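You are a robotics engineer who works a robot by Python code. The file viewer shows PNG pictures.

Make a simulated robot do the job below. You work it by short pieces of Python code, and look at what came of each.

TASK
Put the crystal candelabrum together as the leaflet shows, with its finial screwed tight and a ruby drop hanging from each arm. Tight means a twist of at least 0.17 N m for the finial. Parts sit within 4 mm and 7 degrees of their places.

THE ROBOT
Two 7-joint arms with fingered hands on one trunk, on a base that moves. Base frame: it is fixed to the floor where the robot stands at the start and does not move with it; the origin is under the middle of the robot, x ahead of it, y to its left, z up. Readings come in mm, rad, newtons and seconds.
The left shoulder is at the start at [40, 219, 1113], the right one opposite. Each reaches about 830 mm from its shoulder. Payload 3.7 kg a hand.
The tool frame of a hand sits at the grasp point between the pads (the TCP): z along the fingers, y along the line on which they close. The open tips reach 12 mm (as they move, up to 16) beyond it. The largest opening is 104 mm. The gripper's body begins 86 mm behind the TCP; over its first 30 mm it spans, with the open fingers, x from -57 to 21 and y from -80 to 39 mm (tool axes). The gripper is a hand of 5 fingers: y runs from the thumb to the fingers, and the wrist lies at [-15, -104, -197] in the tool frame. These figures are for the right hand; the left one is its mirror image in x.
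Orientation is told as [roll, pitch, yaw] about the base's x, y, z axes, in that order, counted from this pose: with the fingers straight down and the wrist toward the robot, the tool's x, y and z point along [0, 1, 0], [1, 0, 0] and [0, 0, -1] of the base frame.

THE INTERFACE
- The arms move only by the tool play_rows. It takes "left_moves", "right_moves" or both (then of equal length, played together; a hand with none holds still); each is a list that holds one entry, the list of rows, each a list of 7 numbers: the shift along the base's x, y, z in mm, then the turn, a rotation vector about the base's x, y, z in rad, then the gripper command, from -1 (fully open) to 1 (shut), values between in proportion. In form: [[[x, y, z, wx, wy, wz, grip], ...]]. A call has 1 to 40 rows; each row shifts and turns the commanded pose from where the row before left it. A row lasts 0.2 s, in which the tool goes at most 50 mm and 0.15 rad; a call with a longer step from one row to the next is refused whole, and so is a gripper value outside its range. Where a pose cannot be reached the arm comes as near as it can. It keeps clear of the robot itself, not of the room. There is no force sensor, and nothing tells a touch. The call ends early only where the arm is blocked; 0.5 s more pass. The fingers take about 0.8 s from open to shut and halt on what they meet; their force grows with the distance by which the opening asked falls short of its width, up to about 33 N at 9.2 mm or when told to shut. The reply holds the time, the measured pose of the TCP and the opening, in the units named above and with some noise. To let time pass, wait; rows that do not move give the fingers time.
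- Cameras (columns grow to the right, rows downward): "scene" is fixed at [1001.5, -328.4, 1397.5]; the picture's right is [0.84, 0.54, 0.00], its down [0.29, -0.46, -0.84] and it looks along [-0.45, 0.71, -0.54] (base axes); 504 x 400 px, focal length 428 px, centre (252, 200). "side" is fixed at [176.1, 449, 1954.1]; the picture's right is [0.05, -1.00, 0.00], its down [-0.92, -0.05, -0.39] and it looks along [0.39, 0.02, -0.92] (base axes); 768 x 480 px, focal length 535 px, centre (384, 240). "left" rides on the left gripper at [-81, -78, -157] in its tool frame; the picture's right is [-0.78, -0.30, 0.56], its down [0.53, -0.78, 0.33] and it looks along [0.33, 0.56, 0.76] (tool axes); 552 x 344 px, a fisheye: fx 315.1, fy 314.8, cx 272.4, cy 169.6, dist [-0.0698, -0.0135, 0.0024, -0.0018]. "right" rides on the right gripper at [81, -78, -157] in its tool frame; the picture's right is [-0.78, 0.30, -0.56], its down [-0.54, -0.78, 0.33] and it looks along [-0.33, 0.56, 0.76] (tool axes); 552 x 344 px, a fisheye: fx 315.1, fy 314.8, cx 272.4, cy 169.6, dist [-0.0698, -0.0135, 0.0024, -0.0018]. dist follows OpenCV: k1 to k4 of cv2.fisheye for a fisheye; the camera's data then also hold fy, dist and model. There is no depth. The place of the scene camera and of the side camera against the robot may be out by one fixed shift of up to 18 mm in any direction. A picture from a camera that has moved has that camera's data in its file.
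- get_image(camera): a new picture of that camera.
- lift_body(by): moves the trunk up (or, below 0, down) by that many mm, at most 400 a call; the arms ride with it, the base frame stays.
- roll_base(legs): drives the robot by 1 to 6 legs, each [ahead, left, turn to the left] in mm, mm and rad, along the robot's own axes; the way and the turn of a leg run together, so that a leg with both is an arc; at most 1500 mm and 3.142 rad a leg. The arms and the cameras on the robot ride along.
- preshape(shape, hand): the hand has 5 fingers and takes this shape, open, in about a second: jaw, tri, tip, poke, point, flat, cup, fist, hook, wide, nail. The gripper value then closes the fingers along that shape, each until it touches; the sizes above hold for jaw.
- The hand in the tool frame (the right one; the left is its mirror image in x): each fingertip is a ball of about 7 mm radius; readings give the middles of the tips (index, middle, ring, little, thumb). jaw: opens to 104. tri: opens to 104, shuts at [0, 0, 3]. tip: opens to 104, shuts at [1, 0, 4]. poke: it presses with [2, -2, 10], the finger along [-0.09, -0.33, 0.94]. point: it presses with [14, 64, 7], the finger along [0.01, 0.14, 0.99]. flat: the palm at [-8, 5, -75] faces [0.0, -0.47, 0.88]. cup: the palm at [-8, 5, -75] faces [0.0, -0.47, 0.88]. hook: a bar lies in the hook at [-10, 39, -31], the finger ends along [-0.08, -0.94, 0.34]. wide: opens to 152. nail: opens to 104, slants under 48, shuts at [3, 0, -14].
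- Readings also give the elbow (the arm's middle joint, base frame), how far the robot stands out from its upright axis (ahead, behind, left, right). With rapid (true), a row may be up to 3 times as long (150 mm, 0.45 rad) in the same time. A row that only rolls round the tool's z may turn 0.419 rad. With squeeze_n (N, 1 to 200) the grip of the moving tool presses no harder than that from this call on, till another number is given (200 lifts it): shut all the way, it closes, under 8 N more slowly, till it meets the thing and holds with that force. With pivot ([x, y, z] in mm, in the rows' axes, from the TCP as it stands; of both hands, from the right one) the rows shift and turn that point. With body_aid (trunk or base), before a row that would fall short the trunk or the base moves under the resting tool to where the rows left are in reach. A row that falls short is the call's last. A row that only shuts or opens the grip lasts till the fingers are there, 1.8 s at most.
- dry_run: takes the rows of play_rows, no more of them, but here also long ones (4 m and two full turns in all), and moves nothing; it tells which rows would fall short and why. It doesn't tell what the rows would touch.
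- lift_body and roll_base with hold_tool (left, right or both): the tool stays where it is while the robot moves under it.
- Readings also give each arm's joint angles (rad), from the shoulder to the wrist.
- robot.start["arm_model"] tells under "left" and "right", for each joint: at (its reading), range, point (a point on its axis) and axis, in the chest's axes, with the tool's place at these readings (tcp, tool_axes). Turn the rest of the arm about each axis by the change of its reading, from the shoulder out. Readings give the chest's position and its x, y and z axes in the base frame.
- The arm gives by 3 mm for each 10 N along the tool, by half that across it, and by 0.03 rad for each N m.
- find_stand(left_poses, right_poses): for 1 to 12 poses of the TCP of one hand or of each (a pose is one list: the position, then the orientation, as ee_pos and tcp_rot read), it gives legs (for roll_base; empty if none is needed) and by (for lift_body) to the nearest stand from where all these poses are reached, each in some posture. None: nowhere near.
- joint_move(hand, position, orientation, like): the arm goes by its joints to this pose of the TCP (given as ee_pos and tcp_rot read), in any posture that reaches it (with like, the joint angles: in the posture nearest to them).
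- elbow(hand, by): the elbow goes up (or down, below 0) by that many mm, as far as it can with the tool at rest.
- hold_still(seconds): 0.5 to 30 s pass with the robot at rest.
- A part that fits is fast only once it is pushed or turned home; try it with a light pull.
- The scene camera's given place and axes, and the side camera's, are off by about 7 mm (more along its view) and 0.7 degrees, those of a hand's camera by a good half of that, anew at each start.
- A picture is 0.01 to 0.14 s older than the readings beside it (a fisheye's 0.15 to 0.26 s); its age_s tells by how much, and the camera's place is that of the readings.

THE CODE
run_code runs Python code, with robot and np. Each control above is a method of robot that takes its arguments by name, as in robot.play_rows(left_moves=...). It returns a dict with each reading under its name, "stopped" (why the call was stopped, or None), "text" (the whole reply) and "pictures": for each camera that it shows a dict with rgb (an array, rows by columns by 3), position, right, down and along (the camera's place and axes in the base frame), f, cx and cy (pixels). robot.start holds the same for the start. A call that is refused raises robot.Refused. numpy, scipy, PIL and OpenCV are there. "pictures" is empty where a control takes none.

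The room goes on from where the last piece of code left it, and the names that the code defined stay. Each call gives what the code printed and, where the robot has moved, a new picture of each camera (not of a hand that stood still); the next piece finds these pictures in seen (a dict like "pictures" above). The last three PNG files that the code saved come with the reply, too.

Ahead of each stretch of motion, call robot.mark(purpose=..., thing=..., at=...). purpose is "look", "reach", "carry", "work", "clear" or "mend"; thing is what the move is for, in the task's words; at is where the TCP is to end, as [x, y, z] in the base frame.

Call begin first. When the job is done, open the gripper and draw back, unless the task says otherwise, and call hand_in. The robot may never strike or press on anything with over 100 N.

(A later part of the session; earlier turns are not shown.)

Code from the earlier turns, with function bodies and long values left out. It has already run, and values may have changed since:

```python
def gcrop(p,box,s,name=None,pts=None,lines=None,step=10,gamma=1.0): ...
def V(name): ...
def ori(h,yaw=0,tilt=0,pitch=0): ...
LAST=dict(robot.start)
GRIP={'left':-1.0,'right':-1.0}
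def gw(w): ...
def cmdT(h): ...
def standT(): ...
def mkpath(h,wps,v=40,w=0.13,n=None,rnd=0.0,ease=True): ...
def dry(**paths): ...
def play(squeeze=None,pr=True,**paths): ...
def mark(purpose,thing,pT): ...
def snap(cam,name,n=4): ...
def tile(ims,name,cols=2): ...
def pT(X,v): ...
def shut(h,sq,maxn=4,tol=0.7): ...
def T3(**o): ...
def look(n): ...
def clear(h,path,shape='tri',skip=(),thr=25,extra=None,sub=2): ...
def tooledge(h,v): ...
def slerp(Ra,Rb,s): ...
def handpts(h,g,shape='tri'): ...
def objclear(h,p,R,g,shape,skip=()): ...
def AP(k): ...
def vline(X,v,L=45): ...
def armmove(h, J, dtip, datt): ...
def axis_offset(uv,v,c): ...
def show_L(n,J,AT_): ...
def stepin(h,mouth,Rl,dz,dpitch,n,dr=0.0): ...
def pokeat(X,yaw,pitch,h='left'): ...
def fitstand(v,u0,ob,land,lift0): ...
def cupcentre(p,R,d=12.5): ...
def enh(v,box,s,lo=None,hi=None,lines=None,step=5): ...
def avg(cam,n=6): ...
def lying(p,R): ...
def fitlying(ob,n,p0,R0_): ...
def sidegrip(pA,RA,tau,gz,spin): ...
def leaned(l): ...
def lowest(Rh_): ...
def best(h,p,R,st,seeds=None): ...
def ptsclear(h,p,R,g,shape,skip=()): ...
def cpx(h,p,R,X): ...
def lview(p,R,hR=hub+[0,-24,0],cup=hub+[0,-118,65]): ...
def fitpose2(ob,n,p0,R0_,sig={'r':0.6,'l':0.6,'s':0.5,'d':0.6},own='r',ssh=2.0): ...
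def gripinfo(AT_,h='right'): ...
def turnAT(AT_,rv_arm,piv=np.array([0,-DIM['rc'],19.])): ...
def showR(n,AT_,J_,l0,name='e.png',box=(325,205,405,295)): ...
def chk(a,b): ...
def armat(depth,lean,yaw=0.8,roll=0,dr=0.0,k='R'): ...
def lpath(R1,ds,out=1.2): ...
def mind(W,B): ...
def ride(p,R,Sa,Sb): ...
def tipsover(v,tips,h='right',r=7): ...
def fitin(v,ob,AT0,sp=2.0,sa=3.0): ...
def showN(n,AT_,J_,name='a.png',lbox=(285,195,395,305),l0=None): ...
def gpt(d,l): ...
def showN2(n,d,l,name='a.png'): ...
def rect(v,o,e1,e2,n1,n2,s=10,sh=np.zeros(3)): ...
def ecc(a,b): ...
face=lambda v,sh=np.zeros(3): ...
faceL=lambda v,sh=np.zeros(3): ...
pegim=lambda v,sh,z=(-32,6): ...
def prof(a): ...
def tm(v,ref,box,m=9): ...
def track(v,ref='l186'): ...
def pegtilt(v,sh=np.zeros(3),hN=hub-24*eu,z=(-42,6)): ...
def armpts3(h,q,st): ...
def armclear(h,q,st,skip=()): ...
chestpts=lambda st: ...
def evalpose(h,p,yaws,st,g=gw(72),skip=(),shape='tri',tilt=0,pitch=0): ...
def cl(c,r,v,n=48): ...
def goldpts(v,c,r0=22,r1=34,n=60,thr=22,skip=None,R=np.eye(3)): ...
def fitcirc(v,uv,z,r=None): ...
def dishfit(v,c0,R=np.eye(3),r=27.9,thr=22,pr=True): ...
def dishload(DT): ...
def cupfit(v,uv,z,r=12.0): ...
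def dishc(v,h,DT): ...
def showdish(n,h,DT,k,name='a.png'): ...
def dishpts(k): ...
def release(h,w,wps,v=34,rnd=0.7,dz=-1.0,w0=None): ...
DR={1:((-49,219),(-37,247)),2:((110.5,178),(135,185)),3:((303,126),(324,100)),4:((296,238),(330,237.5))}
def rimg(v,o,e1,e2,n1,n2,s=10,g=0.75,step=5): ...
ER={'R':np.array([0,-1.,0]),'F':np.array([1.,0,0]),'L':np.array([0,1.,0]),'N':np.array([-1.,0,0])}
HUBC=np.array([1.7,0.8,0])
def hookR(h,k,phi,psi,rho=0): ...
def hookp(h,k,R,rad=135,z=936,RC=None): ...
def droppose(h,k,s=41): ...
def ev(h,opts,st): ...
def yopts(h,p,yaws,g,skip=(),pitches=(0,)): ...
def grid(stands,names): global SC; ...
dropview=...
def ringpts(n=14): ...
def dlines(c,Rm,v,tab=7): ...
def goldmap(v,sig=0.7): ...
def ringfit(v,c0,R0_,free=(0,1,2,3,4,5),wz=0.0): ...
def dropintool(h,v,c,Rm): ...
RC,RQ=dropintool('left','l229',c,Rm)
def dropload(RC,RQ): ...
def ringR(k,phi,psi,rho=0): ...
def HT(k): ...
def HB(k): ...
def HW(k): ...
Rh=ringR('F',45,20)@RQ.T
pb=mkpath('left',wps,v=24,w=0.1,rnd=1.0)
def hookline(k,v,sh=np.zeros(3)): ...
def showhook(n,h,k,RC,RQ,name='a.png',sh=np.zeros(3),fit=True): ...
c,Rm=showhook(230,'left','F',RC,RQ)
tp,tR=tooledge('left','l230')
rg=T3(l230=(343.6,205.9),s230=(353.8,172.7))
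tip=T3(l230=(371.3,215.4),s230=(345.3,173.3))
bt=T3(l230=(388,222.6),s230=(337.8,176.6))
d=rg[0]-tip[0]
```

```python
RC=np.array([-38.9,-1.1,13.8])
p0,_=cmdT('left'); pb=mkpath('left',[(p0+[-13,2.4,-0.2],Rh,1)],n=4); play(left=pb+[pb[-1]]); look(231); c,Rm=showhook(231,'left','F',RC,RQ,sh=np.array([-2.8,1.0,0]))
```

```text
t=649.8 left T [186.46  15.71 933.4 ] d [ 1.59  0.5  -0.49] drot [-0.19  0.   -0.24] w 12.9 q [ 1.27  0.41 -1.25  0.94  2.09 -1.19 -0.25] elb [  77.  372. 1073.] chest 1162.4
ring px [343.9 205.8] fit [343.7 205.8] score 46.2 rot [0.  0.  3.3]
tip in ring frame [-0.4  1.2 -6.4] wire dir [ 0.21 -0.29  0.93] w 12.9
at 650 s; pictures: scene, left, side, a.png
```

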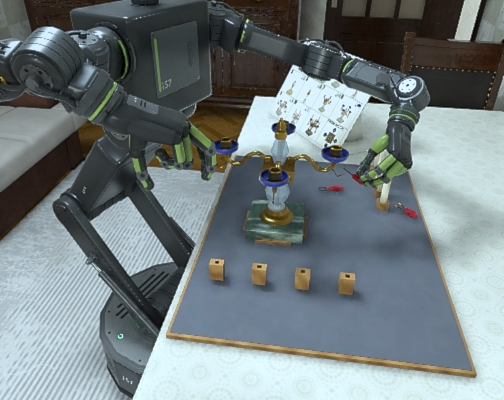

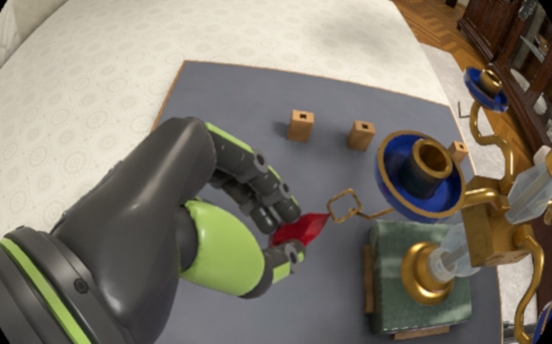

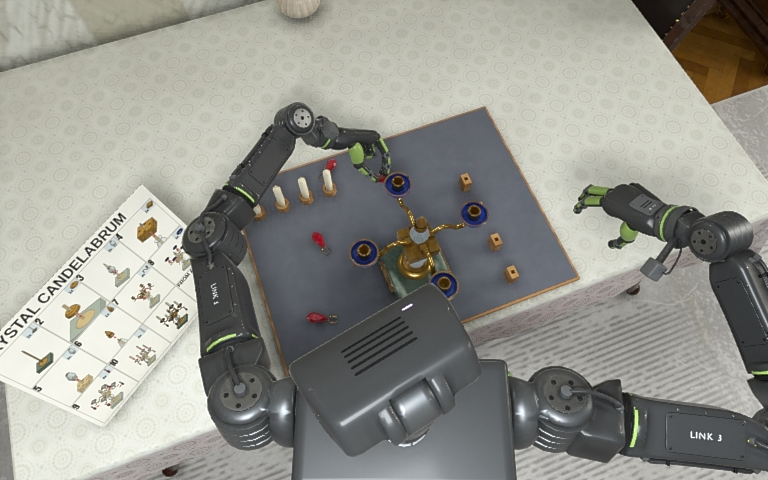

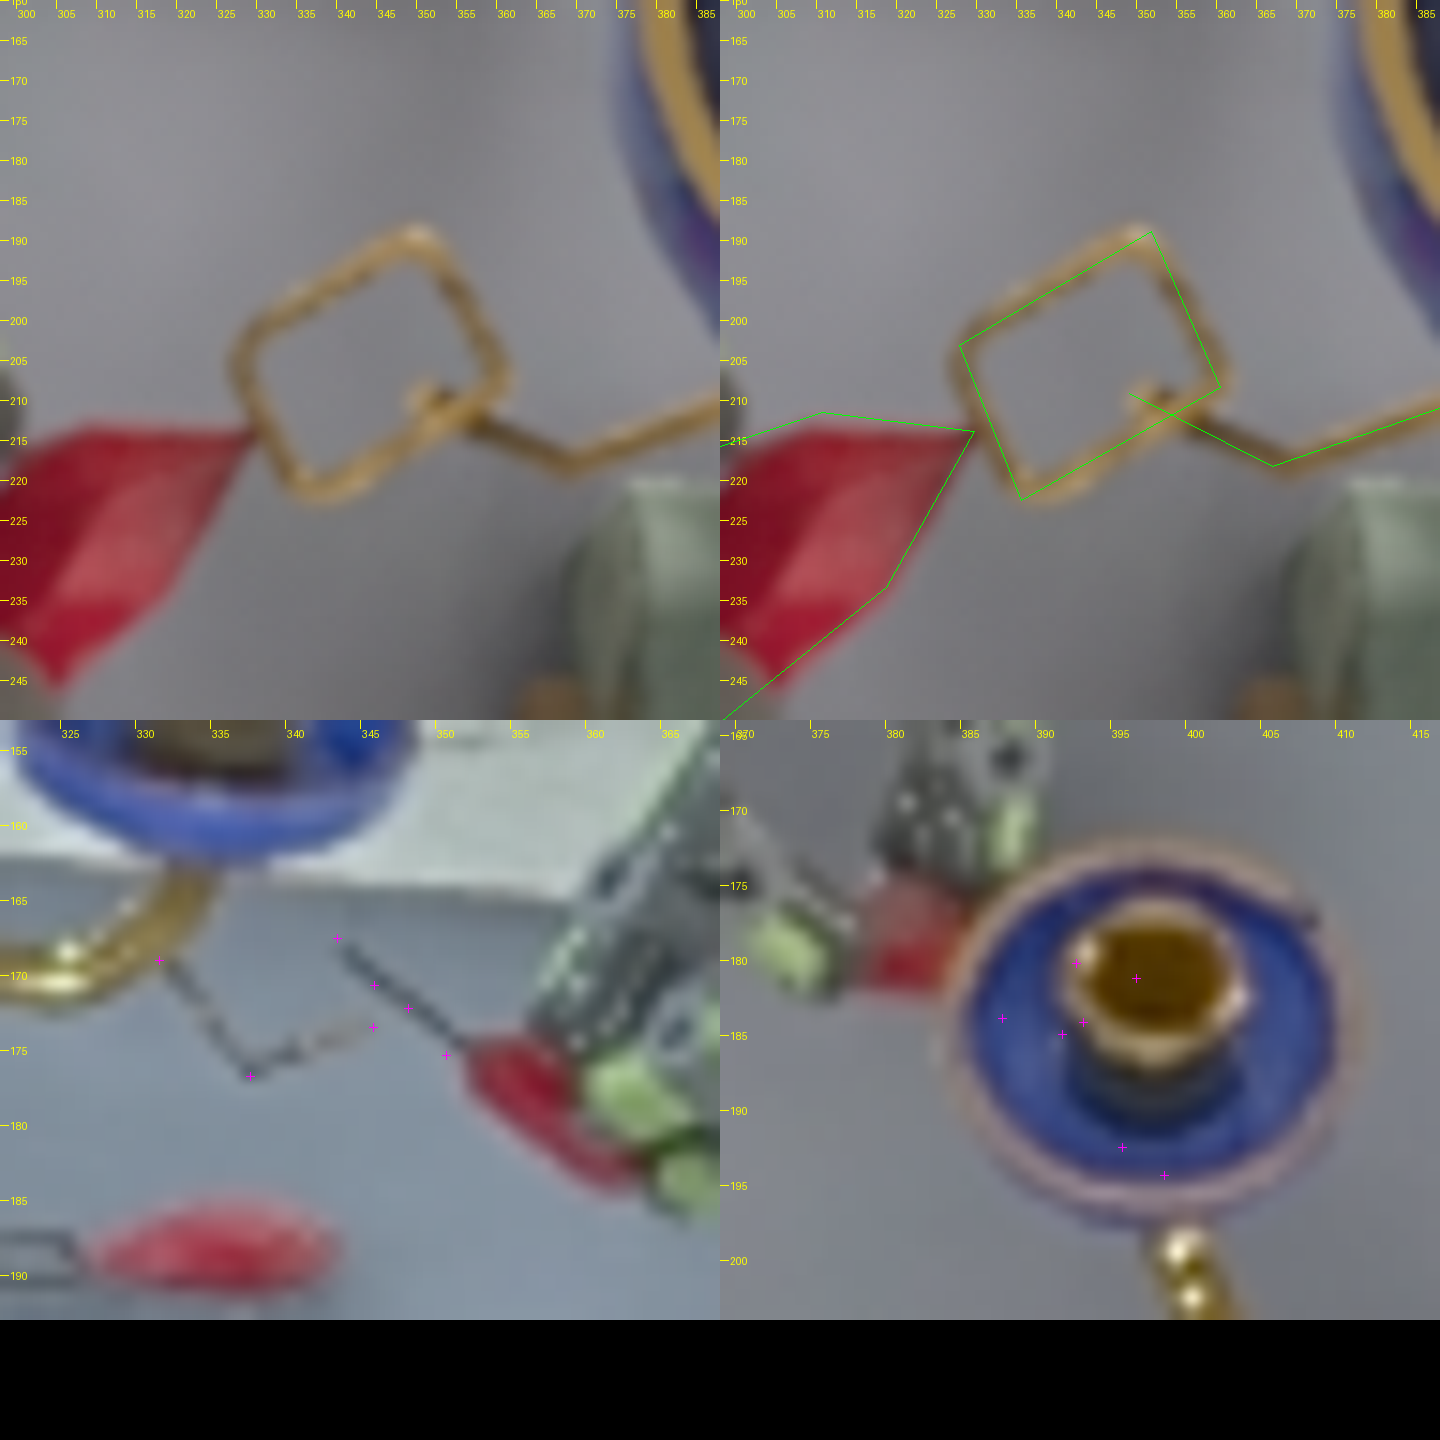

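```python
mark('work','first ruby drop',cmdT('left')[0]-20*HW('F'))
p0,_=cmdT('left'); pb=mkpath('left',[(p0-13*HW('F')+[0,-0.5,-1.0],Rh,1)],n=5); play(left=pb+[pb[-1]]); look(232); c,Rm=showhook(232,'left','F',RC,RQ,sh=np.array([-3.3,1.0,0]))
```

```text
t=651.2 left T [174.1   14.65 925.5 ] d [ 0.42 -0.05 -0.76] drot [-0.24  0.11 -0.12] w 11.9 q [ 1.25  0.43 -1.25  1.01  2.07 -1.15 -0.22] elb [  74.  382. 1068.] chest 1162.4
ring px [343.9 205.8] fit [343.9 207.3] score 39.3 rot [0.  0.  2.2]
tip in ring frame [ 0.8 -2.4  6.3] wire dir [ 0.21 -0.29  0.93] w 11.9
at 651 s; pictures: scene, left, side, a.png
```

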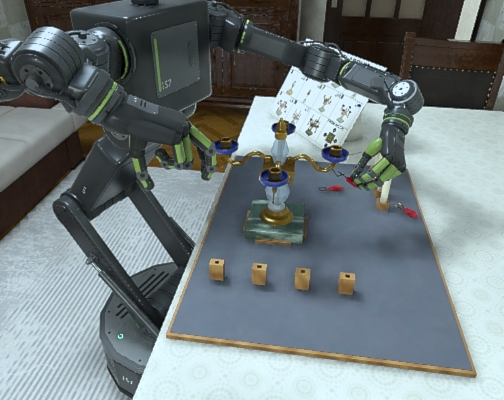

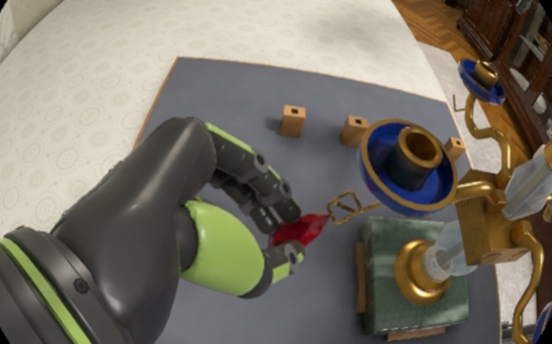

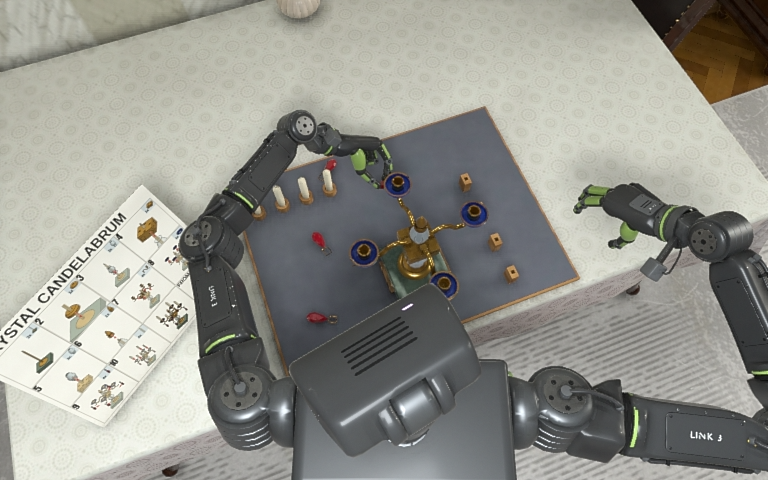

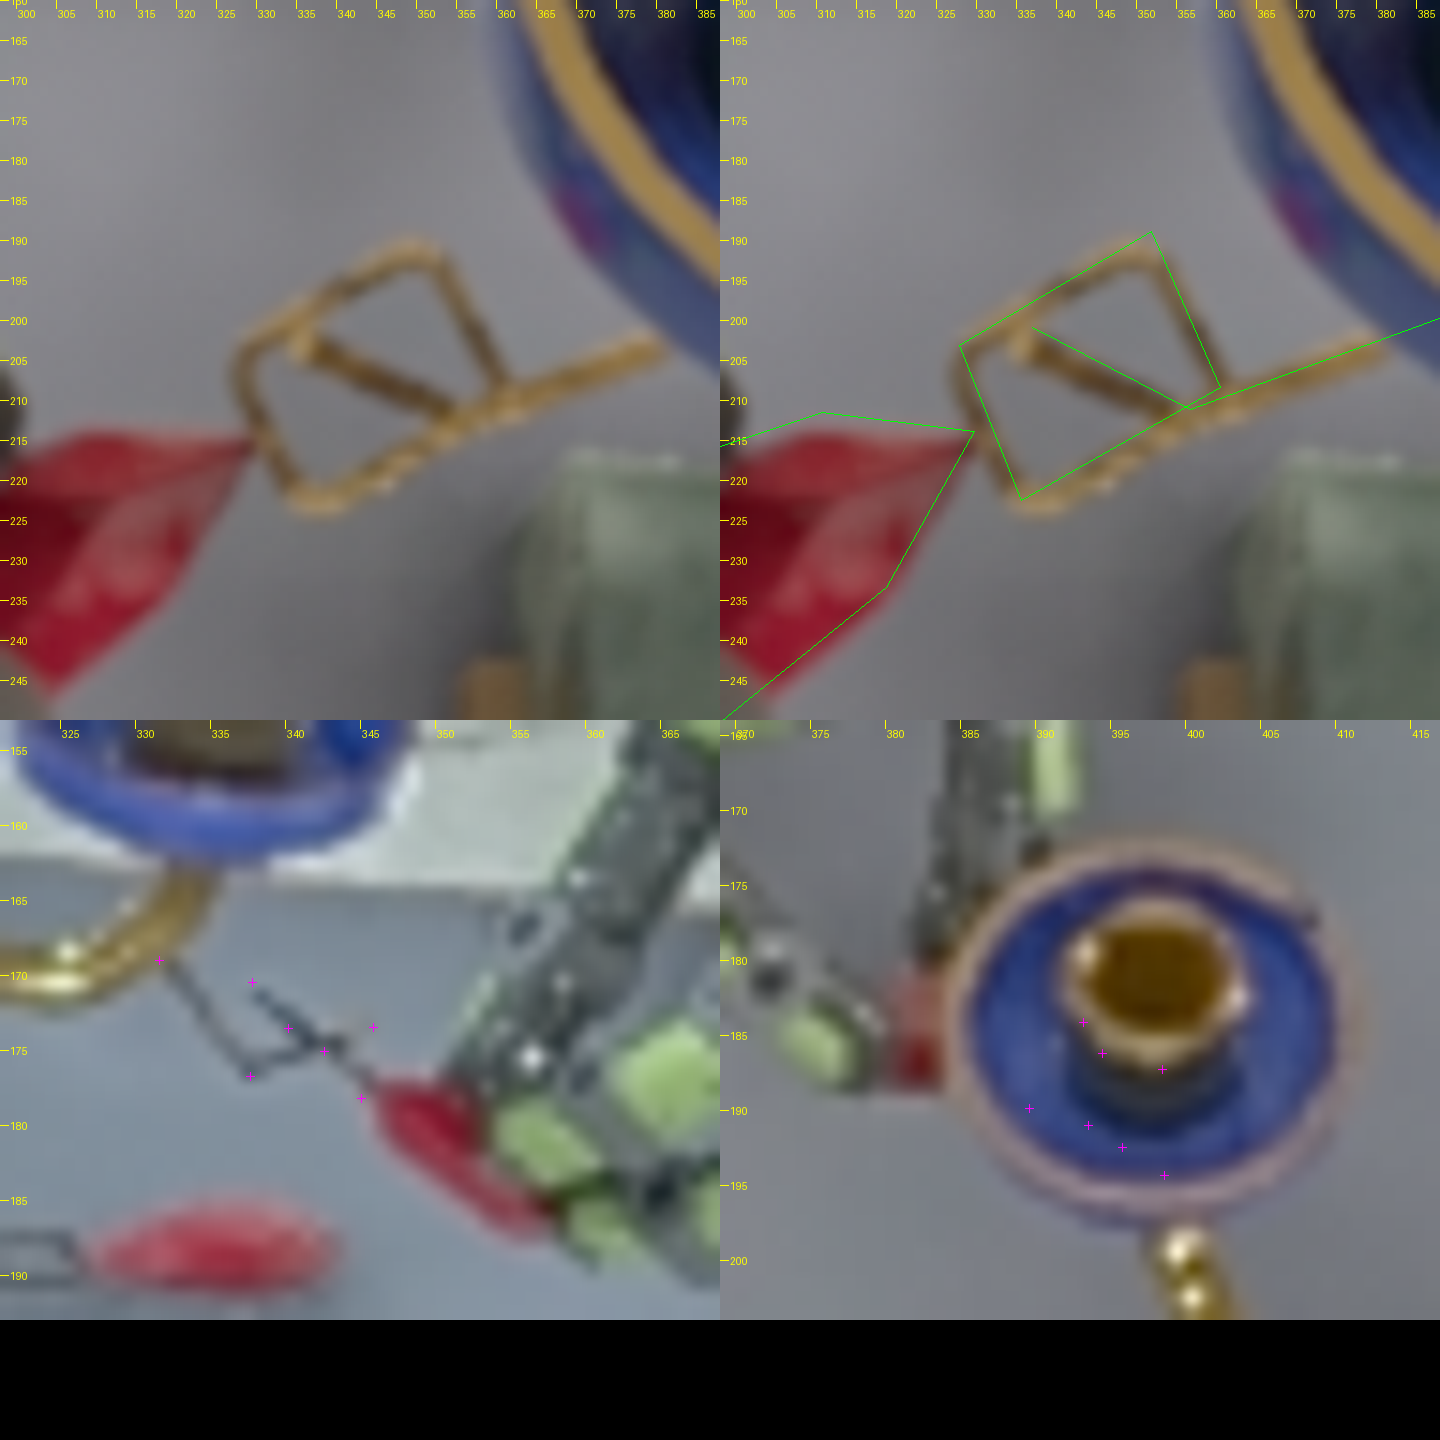

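```python
st=standT(); pg2,yw2=droppose('left',2,40); q2=best('left',pg2+[0,0,150],ori('left',yw2),st,seeds=[LAST['left_joint angles']])[0][1]
for phi in (30,45):
    for psi in (-15,-30):
        for rho in (-25,0,25):
            R=ringR('L',phi,psi,rho)@np.diag([1,-1,-1.]); pp=HB('L')+[0,7,1]-R@RC; sc,q=best('left',pp,R,st,seeds=[q2])[0]
            print(phi,psi,rho,objclear('left',pp,R,gw(40),'tri'),sc,q,armclear('left',q,st)[0])
```

```text
30 -15 -25 (33.5, 'index', 'armL') 0.25 [ 0.41  1.33 -1.13  2.27  1.51  0.22  0.36] (116, 'leaflet')
30 -15 0 (34.5, 'index', 'armL') 0.07 [-0.11  1.25 -0.54  2.45  0.17 -0.37  2.  ] (124, 'leaflet')
30 -15 25 (35.1, 'index', 'armL') -0.21 [ 0.03  1.22 -0.56  2.49  0.62 -0.68  2.03] (116, 'leaflet')
30 -30 -25 (32.5, 'index', 'armL') 0.44 [-0.    0.99 -0.38  2.08  2.12 -0.53 -0.36] (109, 'leaflet')
30 -30 0 (33.9, 'index', 'armL') 0.24 [ 0.56  1.35 -1.13  2.27  1.44 -0.13  0.83] (117, 'leaflet')
30 -30 25 (35.2, 'index', 'armL') 0.09 [ 0.6   1.37 -1.07  2.42  0.96 -0.51  1.75] (120, 'leaflet')
45 -15 -25 (33.1, 'index', 'armL') 0.11 [ 0.28  1.34 -0.81  2.41  0.42 -0.29  1.43] (119, 'leaflet')
45 -15 0 (33.2, 'index', 'armL') -0.17 [ 0.25  1.29 -0.73  2.49  0.52 -0.64  1.71] (114, 'leaflet')
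45 -15 25 (32.6, 'index', 'armL') -0.41 [ 0.55  1.15 -0.83  2.49  0.84 -1.11  1.95] (94, 'leaflet')
45 -30 -25 (32.8, 'index', 'armL') 0.3 [ 0.51  1.28 -0.92  2.21  1.8  -0.33  0.05] (108, 'leaflet')
45 -30 0 (34.0, 'index', 'armL') 0.12 [ 0.65  1.35 -1.07  2.4   0.94 -0.48  1.29] (117, 'leaflet')
45 -30 25 (33.8, 'index', 'armL') -0.07 [ 0.63  1.25 -0.91  2.49  0.94 -0.94  1.73] (104, 'leaflet')
at 651 s; pictures: none, as the robot has not moved
```

```python
p0,_=cmdT('left'); p1=p0+[-1.5,0.3,-5.3]
pa=mkpath('left',[(p1,Rh,1)],n=3); play(left=pa)
Rd=ori('left',yw2); pre=pg2+[0,0,40]
pb=release('left',46,[(p1-42*Rh[:,2],None,None),((200,115,985),slerp(Rh,Rd,0.65),None),((152,186,915),Rd,None),(pre,Rd,gw(44))],v=36,rnd=0.8,dz=0,w0=30)
clear('left',pb,thr=45); t_=dry(left=pb); print(t_)
if 'every row' in t_:
    mark('clear','first ruby drop',p1-42*Rh[:,2]); play(left=pb[:2]); snap('left','l233'); snap('scene','s233')
    q=np.array(pT(HT('F'),'s233')); tile([gcrop(V('l233'),(260,150,420,290),5,gamma=0.7),gcrop(V('s233'),(int(q[0])-30,int(q[1])-20,int(q[0])+30,int(q[1])+40),12,gamma=0.7,step=5)],'a.png',2)
```

```text
t=652.3 left T [173.86  15.32 919.5 ] d [ 1.67  0.31 -1.46] drot [-0.16  0.08 -0.18] w 10.4 q [ 1.24  0.43 -1.25  1.    2.07 -1.15 -0.23] elb [  76.  379. 1062.] chest 1162.4
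left 14 rows; close: {'mat': (42.0, 'index', 14), 'armF': (24.9, 'index', 1), 'candle2': (44.5, 'folded', 14)}
every row is in reach
left fingertips at the last pose, as now bent (base frame): [[674.0, 634.0, 837.0], [686.0, 646.0, 837.0], [691.0, 664.0, 897.0], [699.0, 671.0, 903.0], [673.0, 647.0, 838.0]]
t=655.0 left T [173.81  15.45 919.5 ] d [ 1.62  0.45 -1.46] drot [-0.16  0.08 -0.18] w 43.8 q [ 1.24  0.43 -1.25  1.    2.07 -1.15 -0.23] elb [  76.  379. 1062.] chest 1162.4
at 657 s; pictures: scene, left, side, a.png
```

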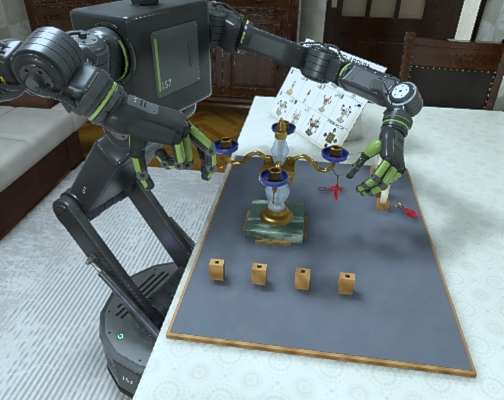

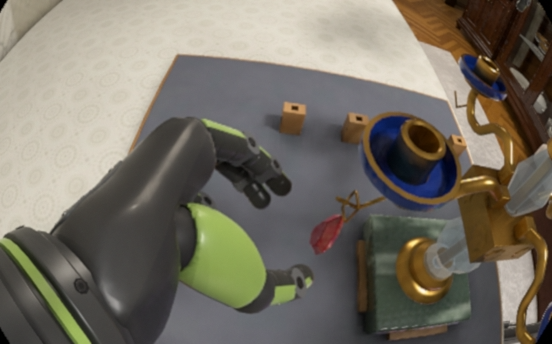

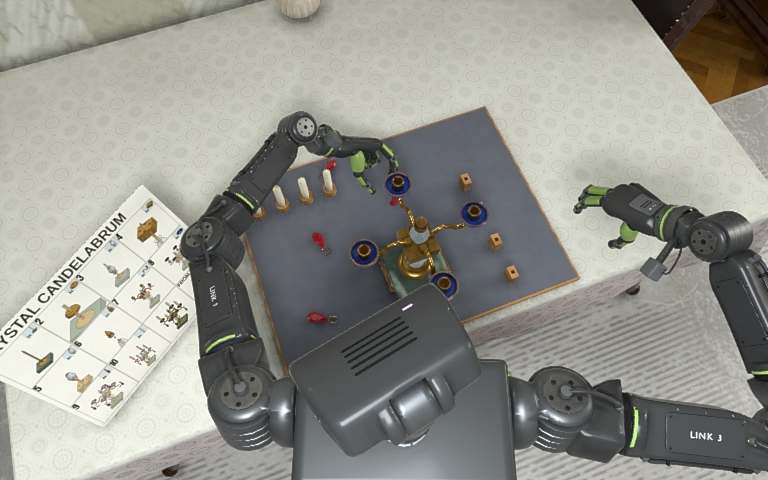

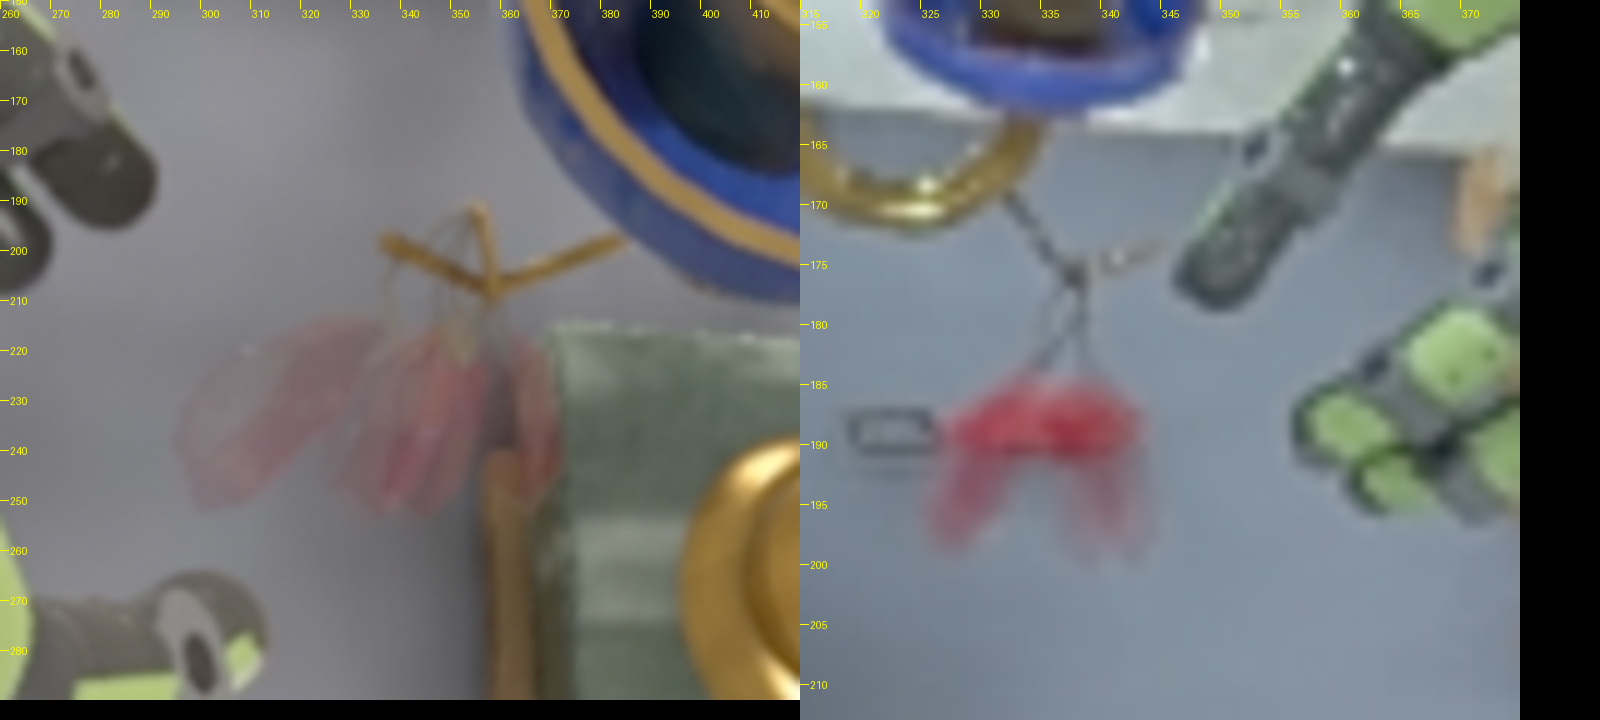

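```python
mark('reach','second ruby drop',pg2)
pb=mkpath('left',[(p1-42*Rh[:,2],None,None),((200,115,985),slerp(Rh,Rd,0.65),None),((152,186,915),Rd,None),(pre+[0,0,5],Rd,gw(50))],v=36,rnd=0.8)
play(left=pb)
r=robot.preshape(shape='nail',hand='left'); LAST.update(r); GRIP['left']=-1; print(LAST['left_grip_width'],LAST['left_fingertips'])
p0,_=cmdT('left'); pb=mkpath('left',[(p0+[0,0,-15],Rd,gw(35))],n=4); play(left=pb+[pb[-1]]*2); print(LAST['left_fingertips']); look(234)
ims=[dropview(2,'l234',795),gcrop(V('l234'),(200,130,380,310),4,gamma=0.75)]
for w_ in ('s234','d234'):
    q=np.array(pT(pg2+[0,0,25],w_)); ims.append(gcrop(V(w_),(int(q[0])-30,int(q[1])-30,int(q[0])+30,int(q[1])+25),12,gamma=0.7))
tile(ims,'a.png',2); print(np.round(tooledge('left','l234')[0],2))
```

```text
t=661.0 left T [149.8  188.34 846.1 ] d [ 0.84 -0.65 -0.9 ] drot [ 0.06  0.2  -0.11] w 49.3 q [ 1.2   1.03 -1.5   1.87  1.38 -0.75 -0.1 ] elb [  19.  558. 1095.] chest 1162.3
97.6 [[-2.1, 56.7, 3.3], [8.8, -3.4, -45.1], [24.2, -6.9, -56.0], [36.1, -7.7, -61.2], [0.2, -59.1, 1.6]]
t=663.7 left T [150.78 189.76 831.7 ] d [ 1.82  0.77 -0.3 ] drot [0.09 0.09 0.12] w 38.6 q [ 1.17  1.02 -1.5   1.85  1.35 -0.72 -0.1 ] elb [  17.  555. 1085.] chest 1162.3
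[[-1.4, 23.6, -13.7], [9.3, -4.2, -47.7], [25.2, -7.1, -56.2], [36.1, -7.7, -61.2], [-0.7, -26.9, -15.9]]
[149.19 190.19 830.92]
at 664 s; pictures: scene, right, left, side, a.png
```

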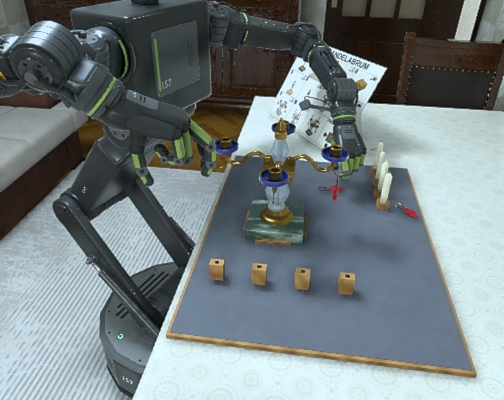

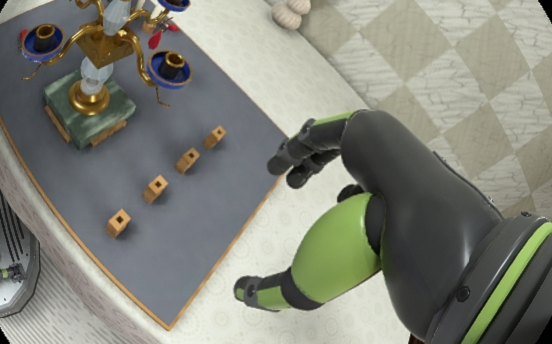

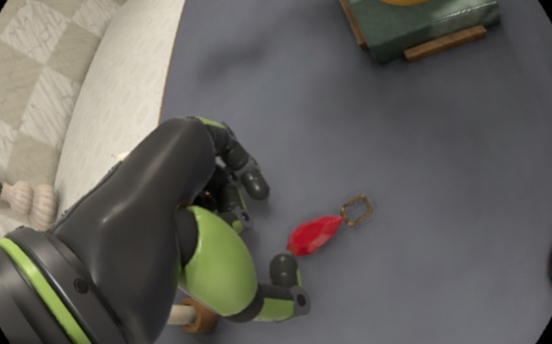

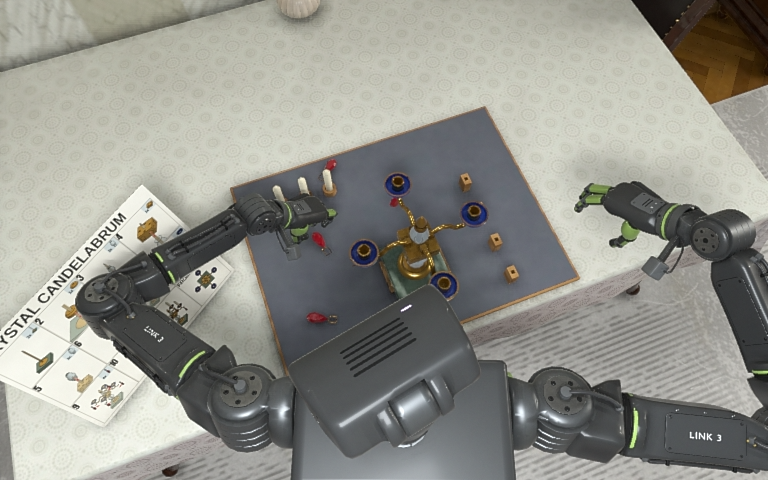

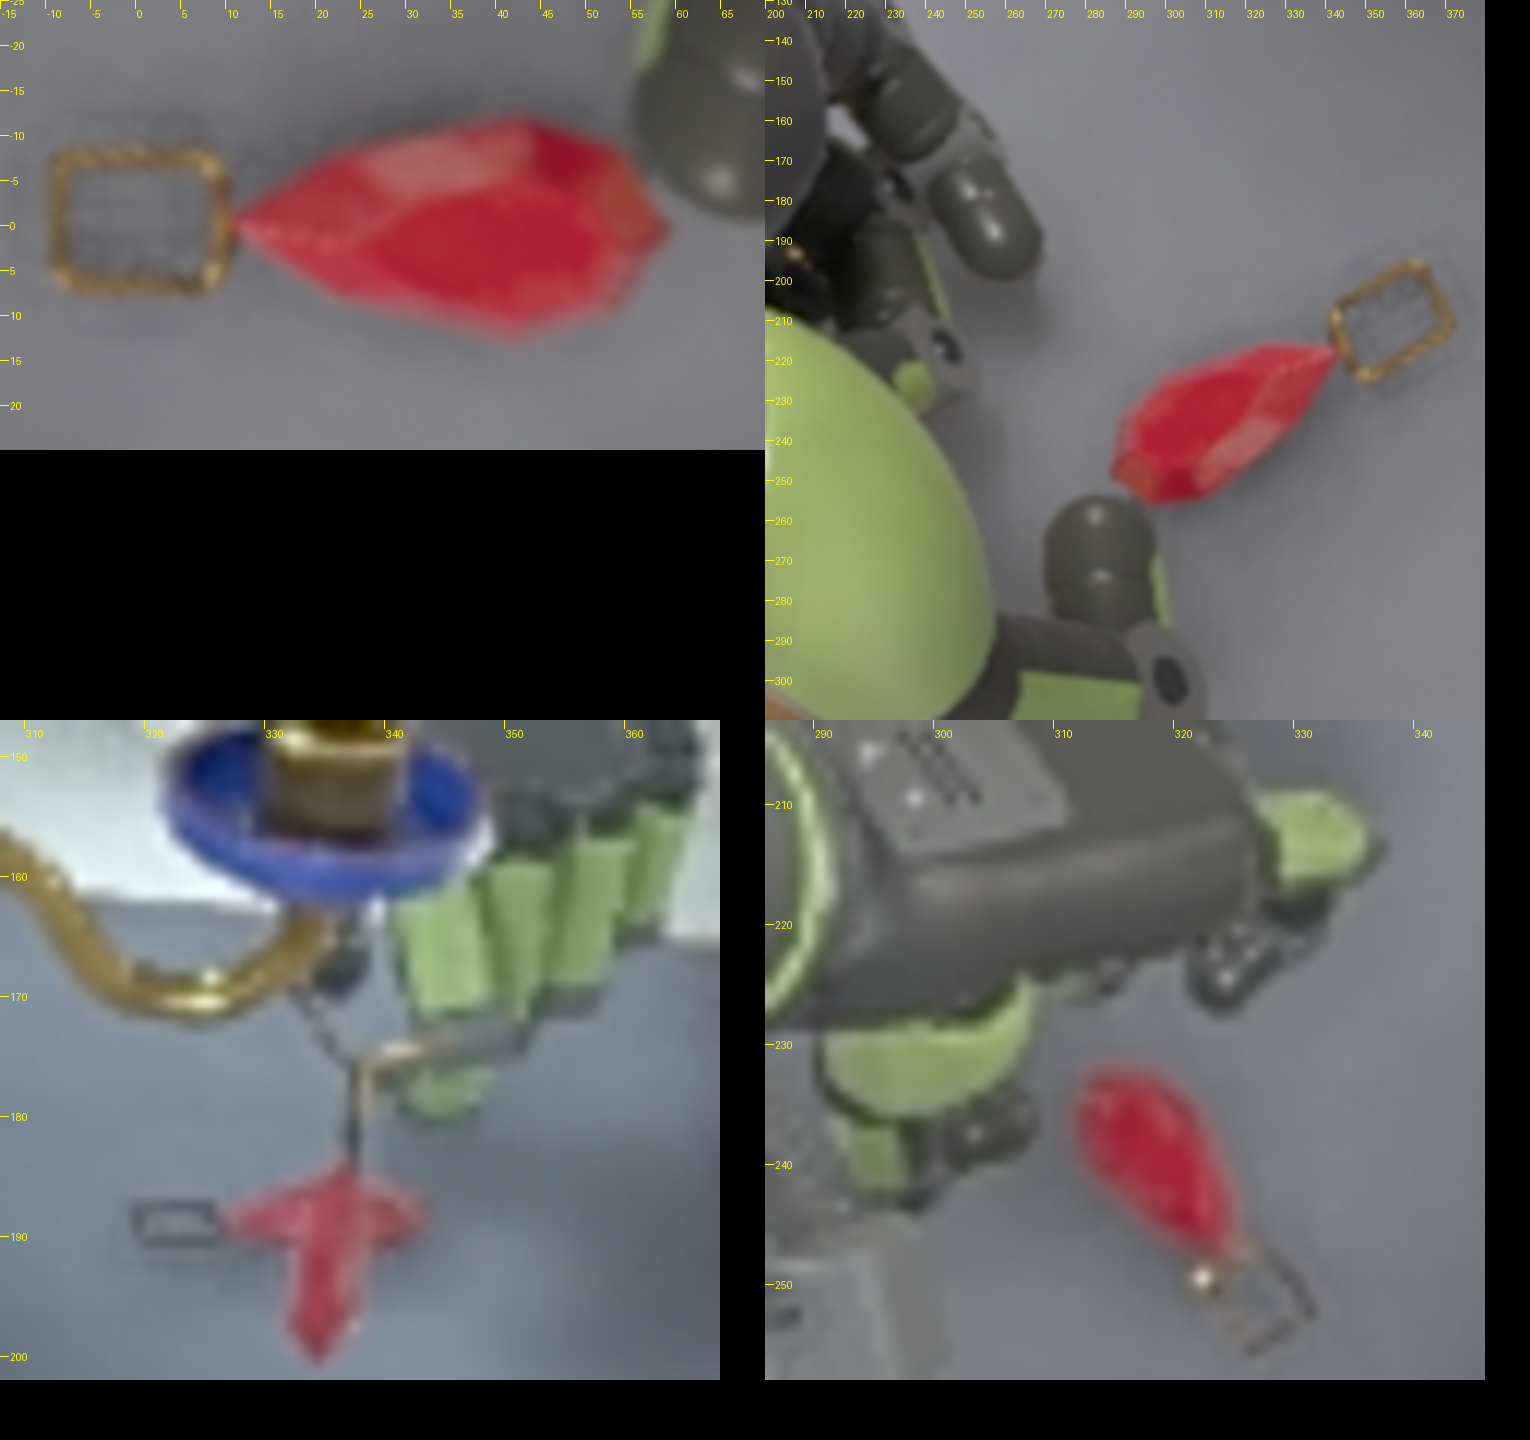

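```python
a2=np.array(DR[2][1],float)-DR[2][0]; a2=np.r_[a2/np.linalg.norm(a2),0]
Rd=ori('left',yw2,0,1.2); P=np.r_[DR[2][0],795]+37.6*a2
tg=P-Rd@np.array([-1,0.2,-15])+[-0.3,-0.9,0]; tg[2]=786.5; print(tg)
pb=mkpath('left',[(tg,Rd,gw(35))],v=14); play(left=pb+[pb[-1]]); print(LAST['left_fingertips']); look(235)
ims=[dropview(2,'l235',794.5),gcrop(V('l235'),(200,130,380,310),4,gamma=0.75)]
for w_ in ('s235','d235'):
    q=np.array(pT(pg2,w_)); ims.append(gcrop(V(w_),(int(q[0])-30,int(q[1])-30,int(q[0])+30,int(q[1])+25),12,gamma=0.7))
tile(ims,'a.png',2); print(np.round(tooledge('left','l235')[0],2))
```

```text
[147.35 187.59 786.5 ]
t=665.2 left T [148.86 188.21 787.3 ] d [1.52 0.62 0.8 ] drot [0.16 0.05 0.07] w 35.5 q [ 1.08  0.99 -1.52  1.78  1.31 -0.61 -0.13] elb [  20.  551. 1066.] chest 1162.3
[[-2.2, 24.1, -14.2], [8.4, -4.0, -47.5], [24.8, -7.2, -54.7], [37.9, -8.2, -62.1], [-1.5, -25.2, -15.4]]
[149.02 189.37 786.28]
at 665 s; pictures: scene, left, side, a.png
```

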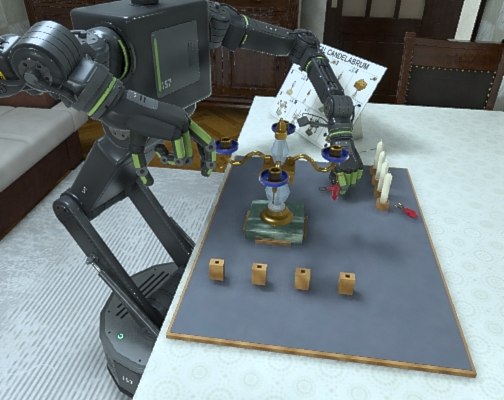

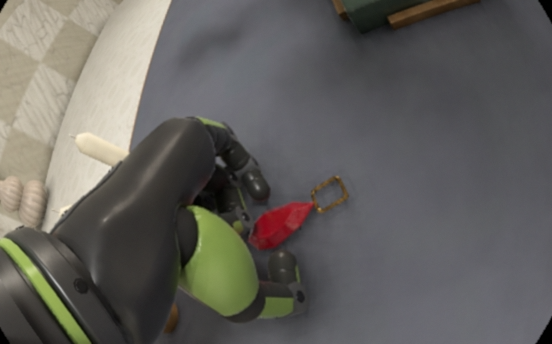

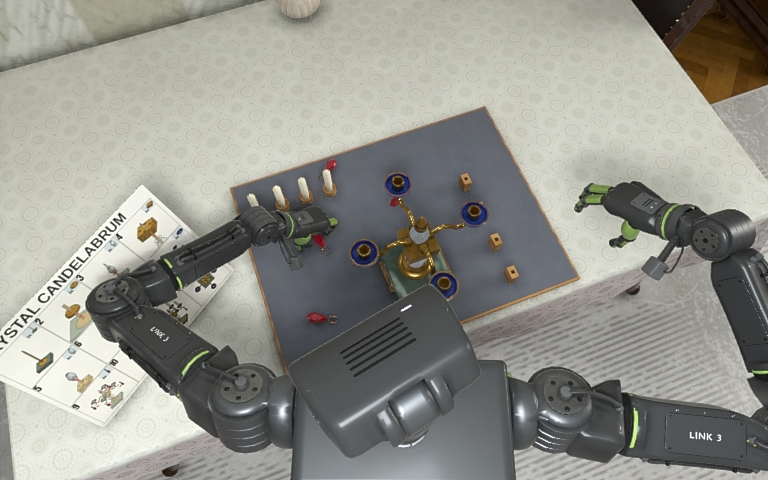

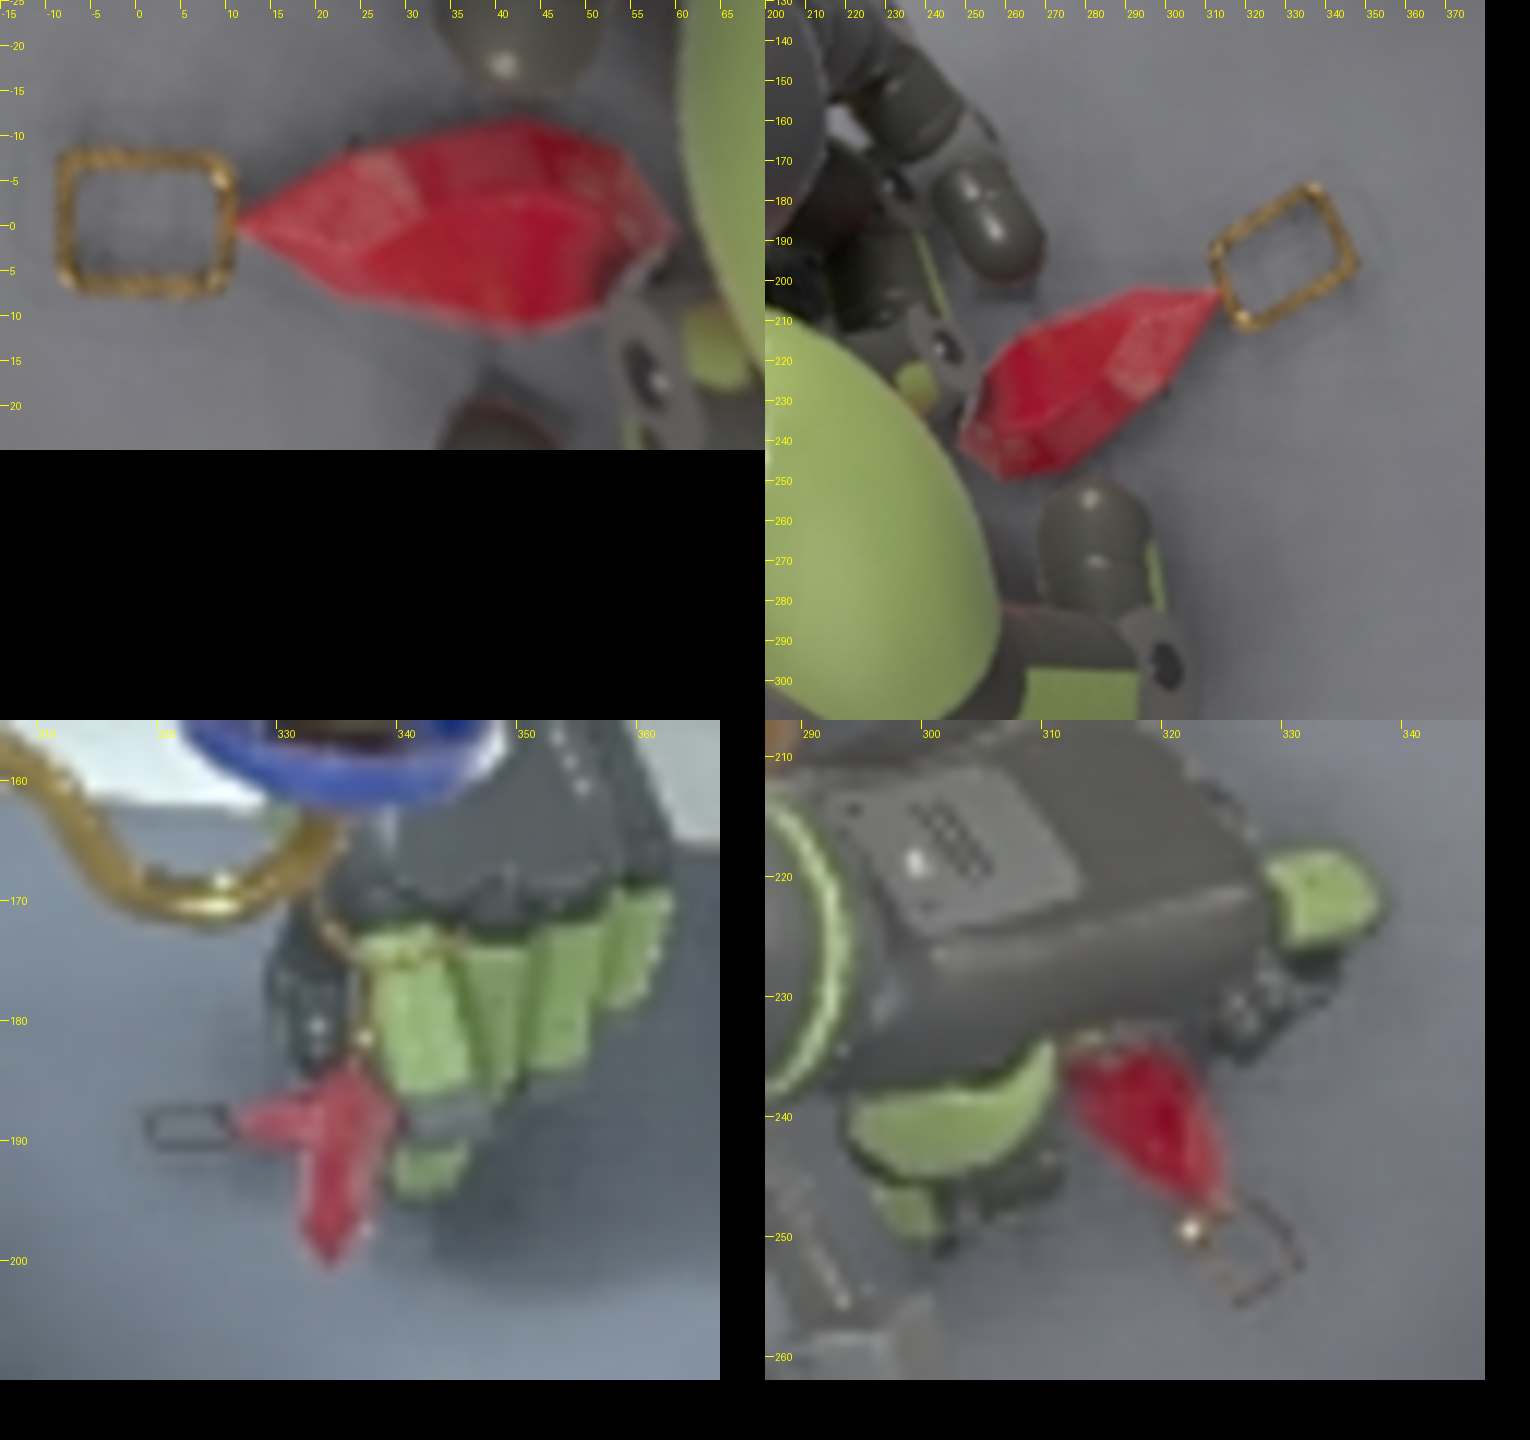

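```python
p0,_=cmdT('left'); pb=mkpath('left',[(p0+[0,0,-4],Rd,gw(35))],n=2); play(left=pb); print(LAST['left_fingertips']); snap('left','l236')
print(np.round(tooledge('left','l236')[0],2))
tile([gcrop(V(v),(230,160,360,290),6,gamma=0.7) for v in ('l235','l236')],'a.png',2)
```

```text
t=666.1 left T [149.01 186.61 783.7 ] d [ 1.66 -0.99  1.2 ] drot [ 0.18 -0.01  0.07] w 35.7 q [ 1.07  0.99 -1.52  1.78  1.3  -0.61 -0.14] elb [  20.  550. 1066.] chest 1164.1
[[-2.2, 24.1, -14.2], [8.4, -4.0, -47.5], [24.8, -7.2, -54.7], [37.9, -8.2, -62.1], [-0.5, -25.2, -15.1]]
[148.54 188.21 782.73]
at 666 s; pictures: scene, side, a.png
```

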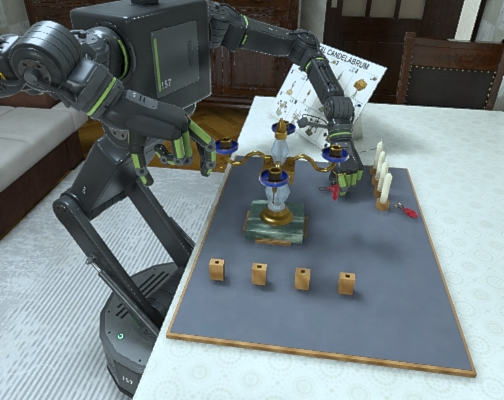

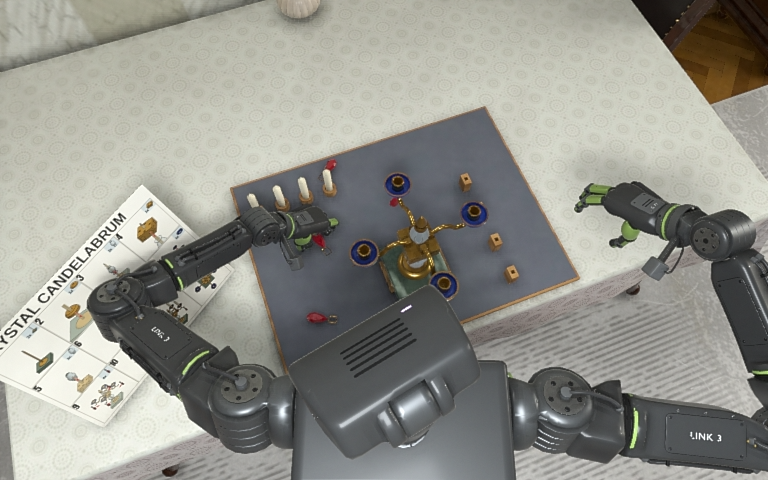

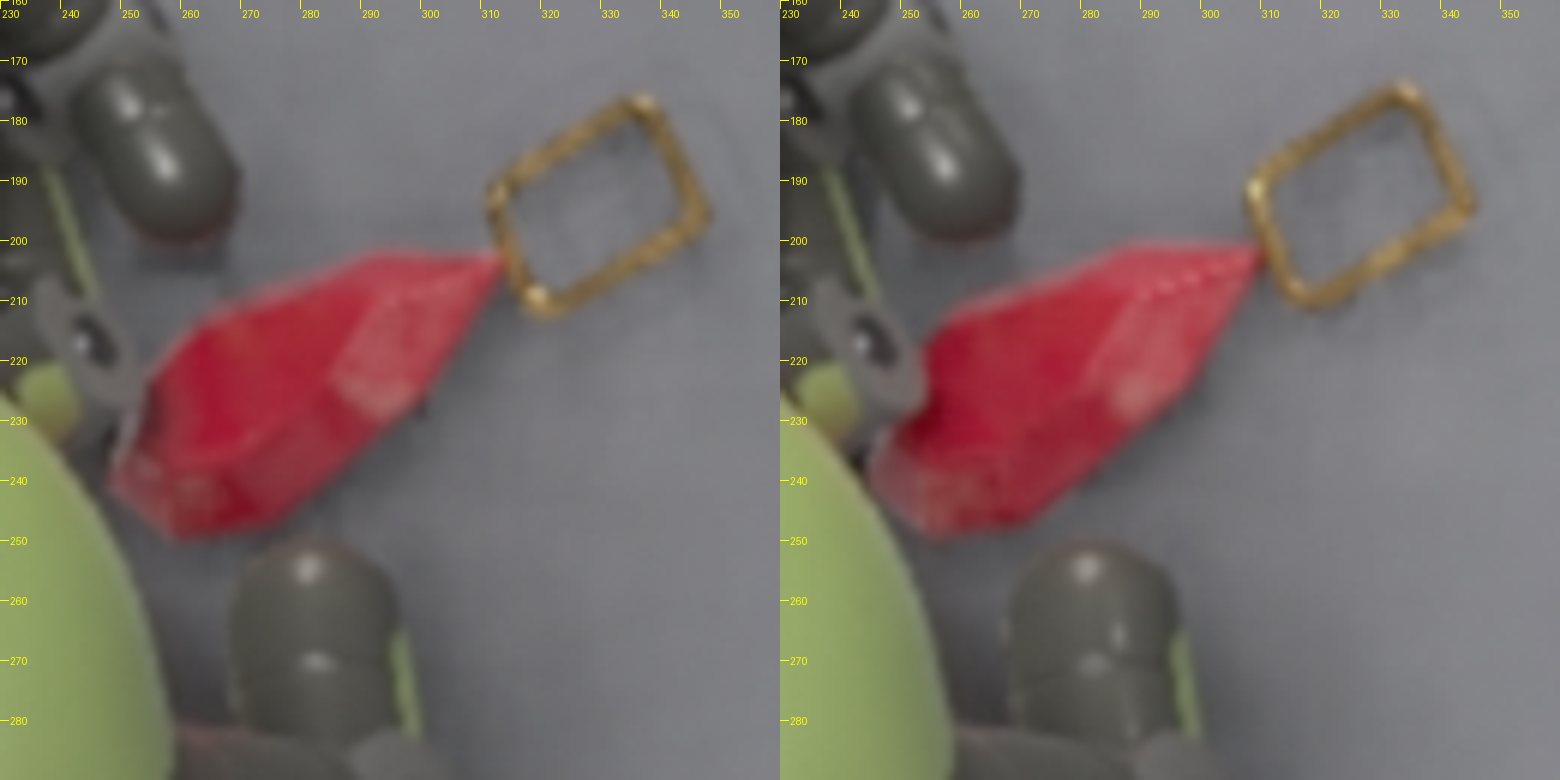

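```python
p0,_=cmdT('left'); play(left=[(p0+[0,0,-2.5],Rd,gw(35))]); print(LAST['left_fingertips'])
shut('left',5,maxn=4); snap('left','l237'); print(np.round(tooledge('left','l237')[0],2))
tile([gcrop(V(v),(230,160,360,290),6,gamma=0.7) for v in ('l236','l237')],'a.png',2)
```

```text
t=666.6 left T [149.29 186.04 784.  ] d [ 1.95 -1.56  4.  ] drot [ 0.07 -0.04  0.12] w 34.8 q [ 1.07  0.98 -1.52  1.77  1.3  -0.6  -0.14] elb [  18.  549. 1063.] chest 1164.1
[[-2.1, 24.0, -14.6], [8.4, -4.0, -47.5], [24.8, -7.2, -54.7], [37.9, -8.2, -62.1], [-0.4, -25.5, -15.5]]
widths [20.1, 19.1, 19.1] [[-3.0, 15.4, -13.9], [9.2, -2.8, -56.5], [24.6, -5.9, -63.1], [37.2, -6.6, -68.0], [-2.0, -18.9, -16.0]]
t=668.8 left T [148.23 187.07 783.1 ] d [ 0.88 -0.52  3.1 ] drot [ 0.03 -0.11  0.07] w 19.1 q [ 1.07  0.98 -1.52  1.77  1.3  -0.6  -0.14] elb [  17.  547. 1065.] chest 1164.3
[148.88 188.75 782.25]
at 669 s; pictures: scene, left, side, a.png
```

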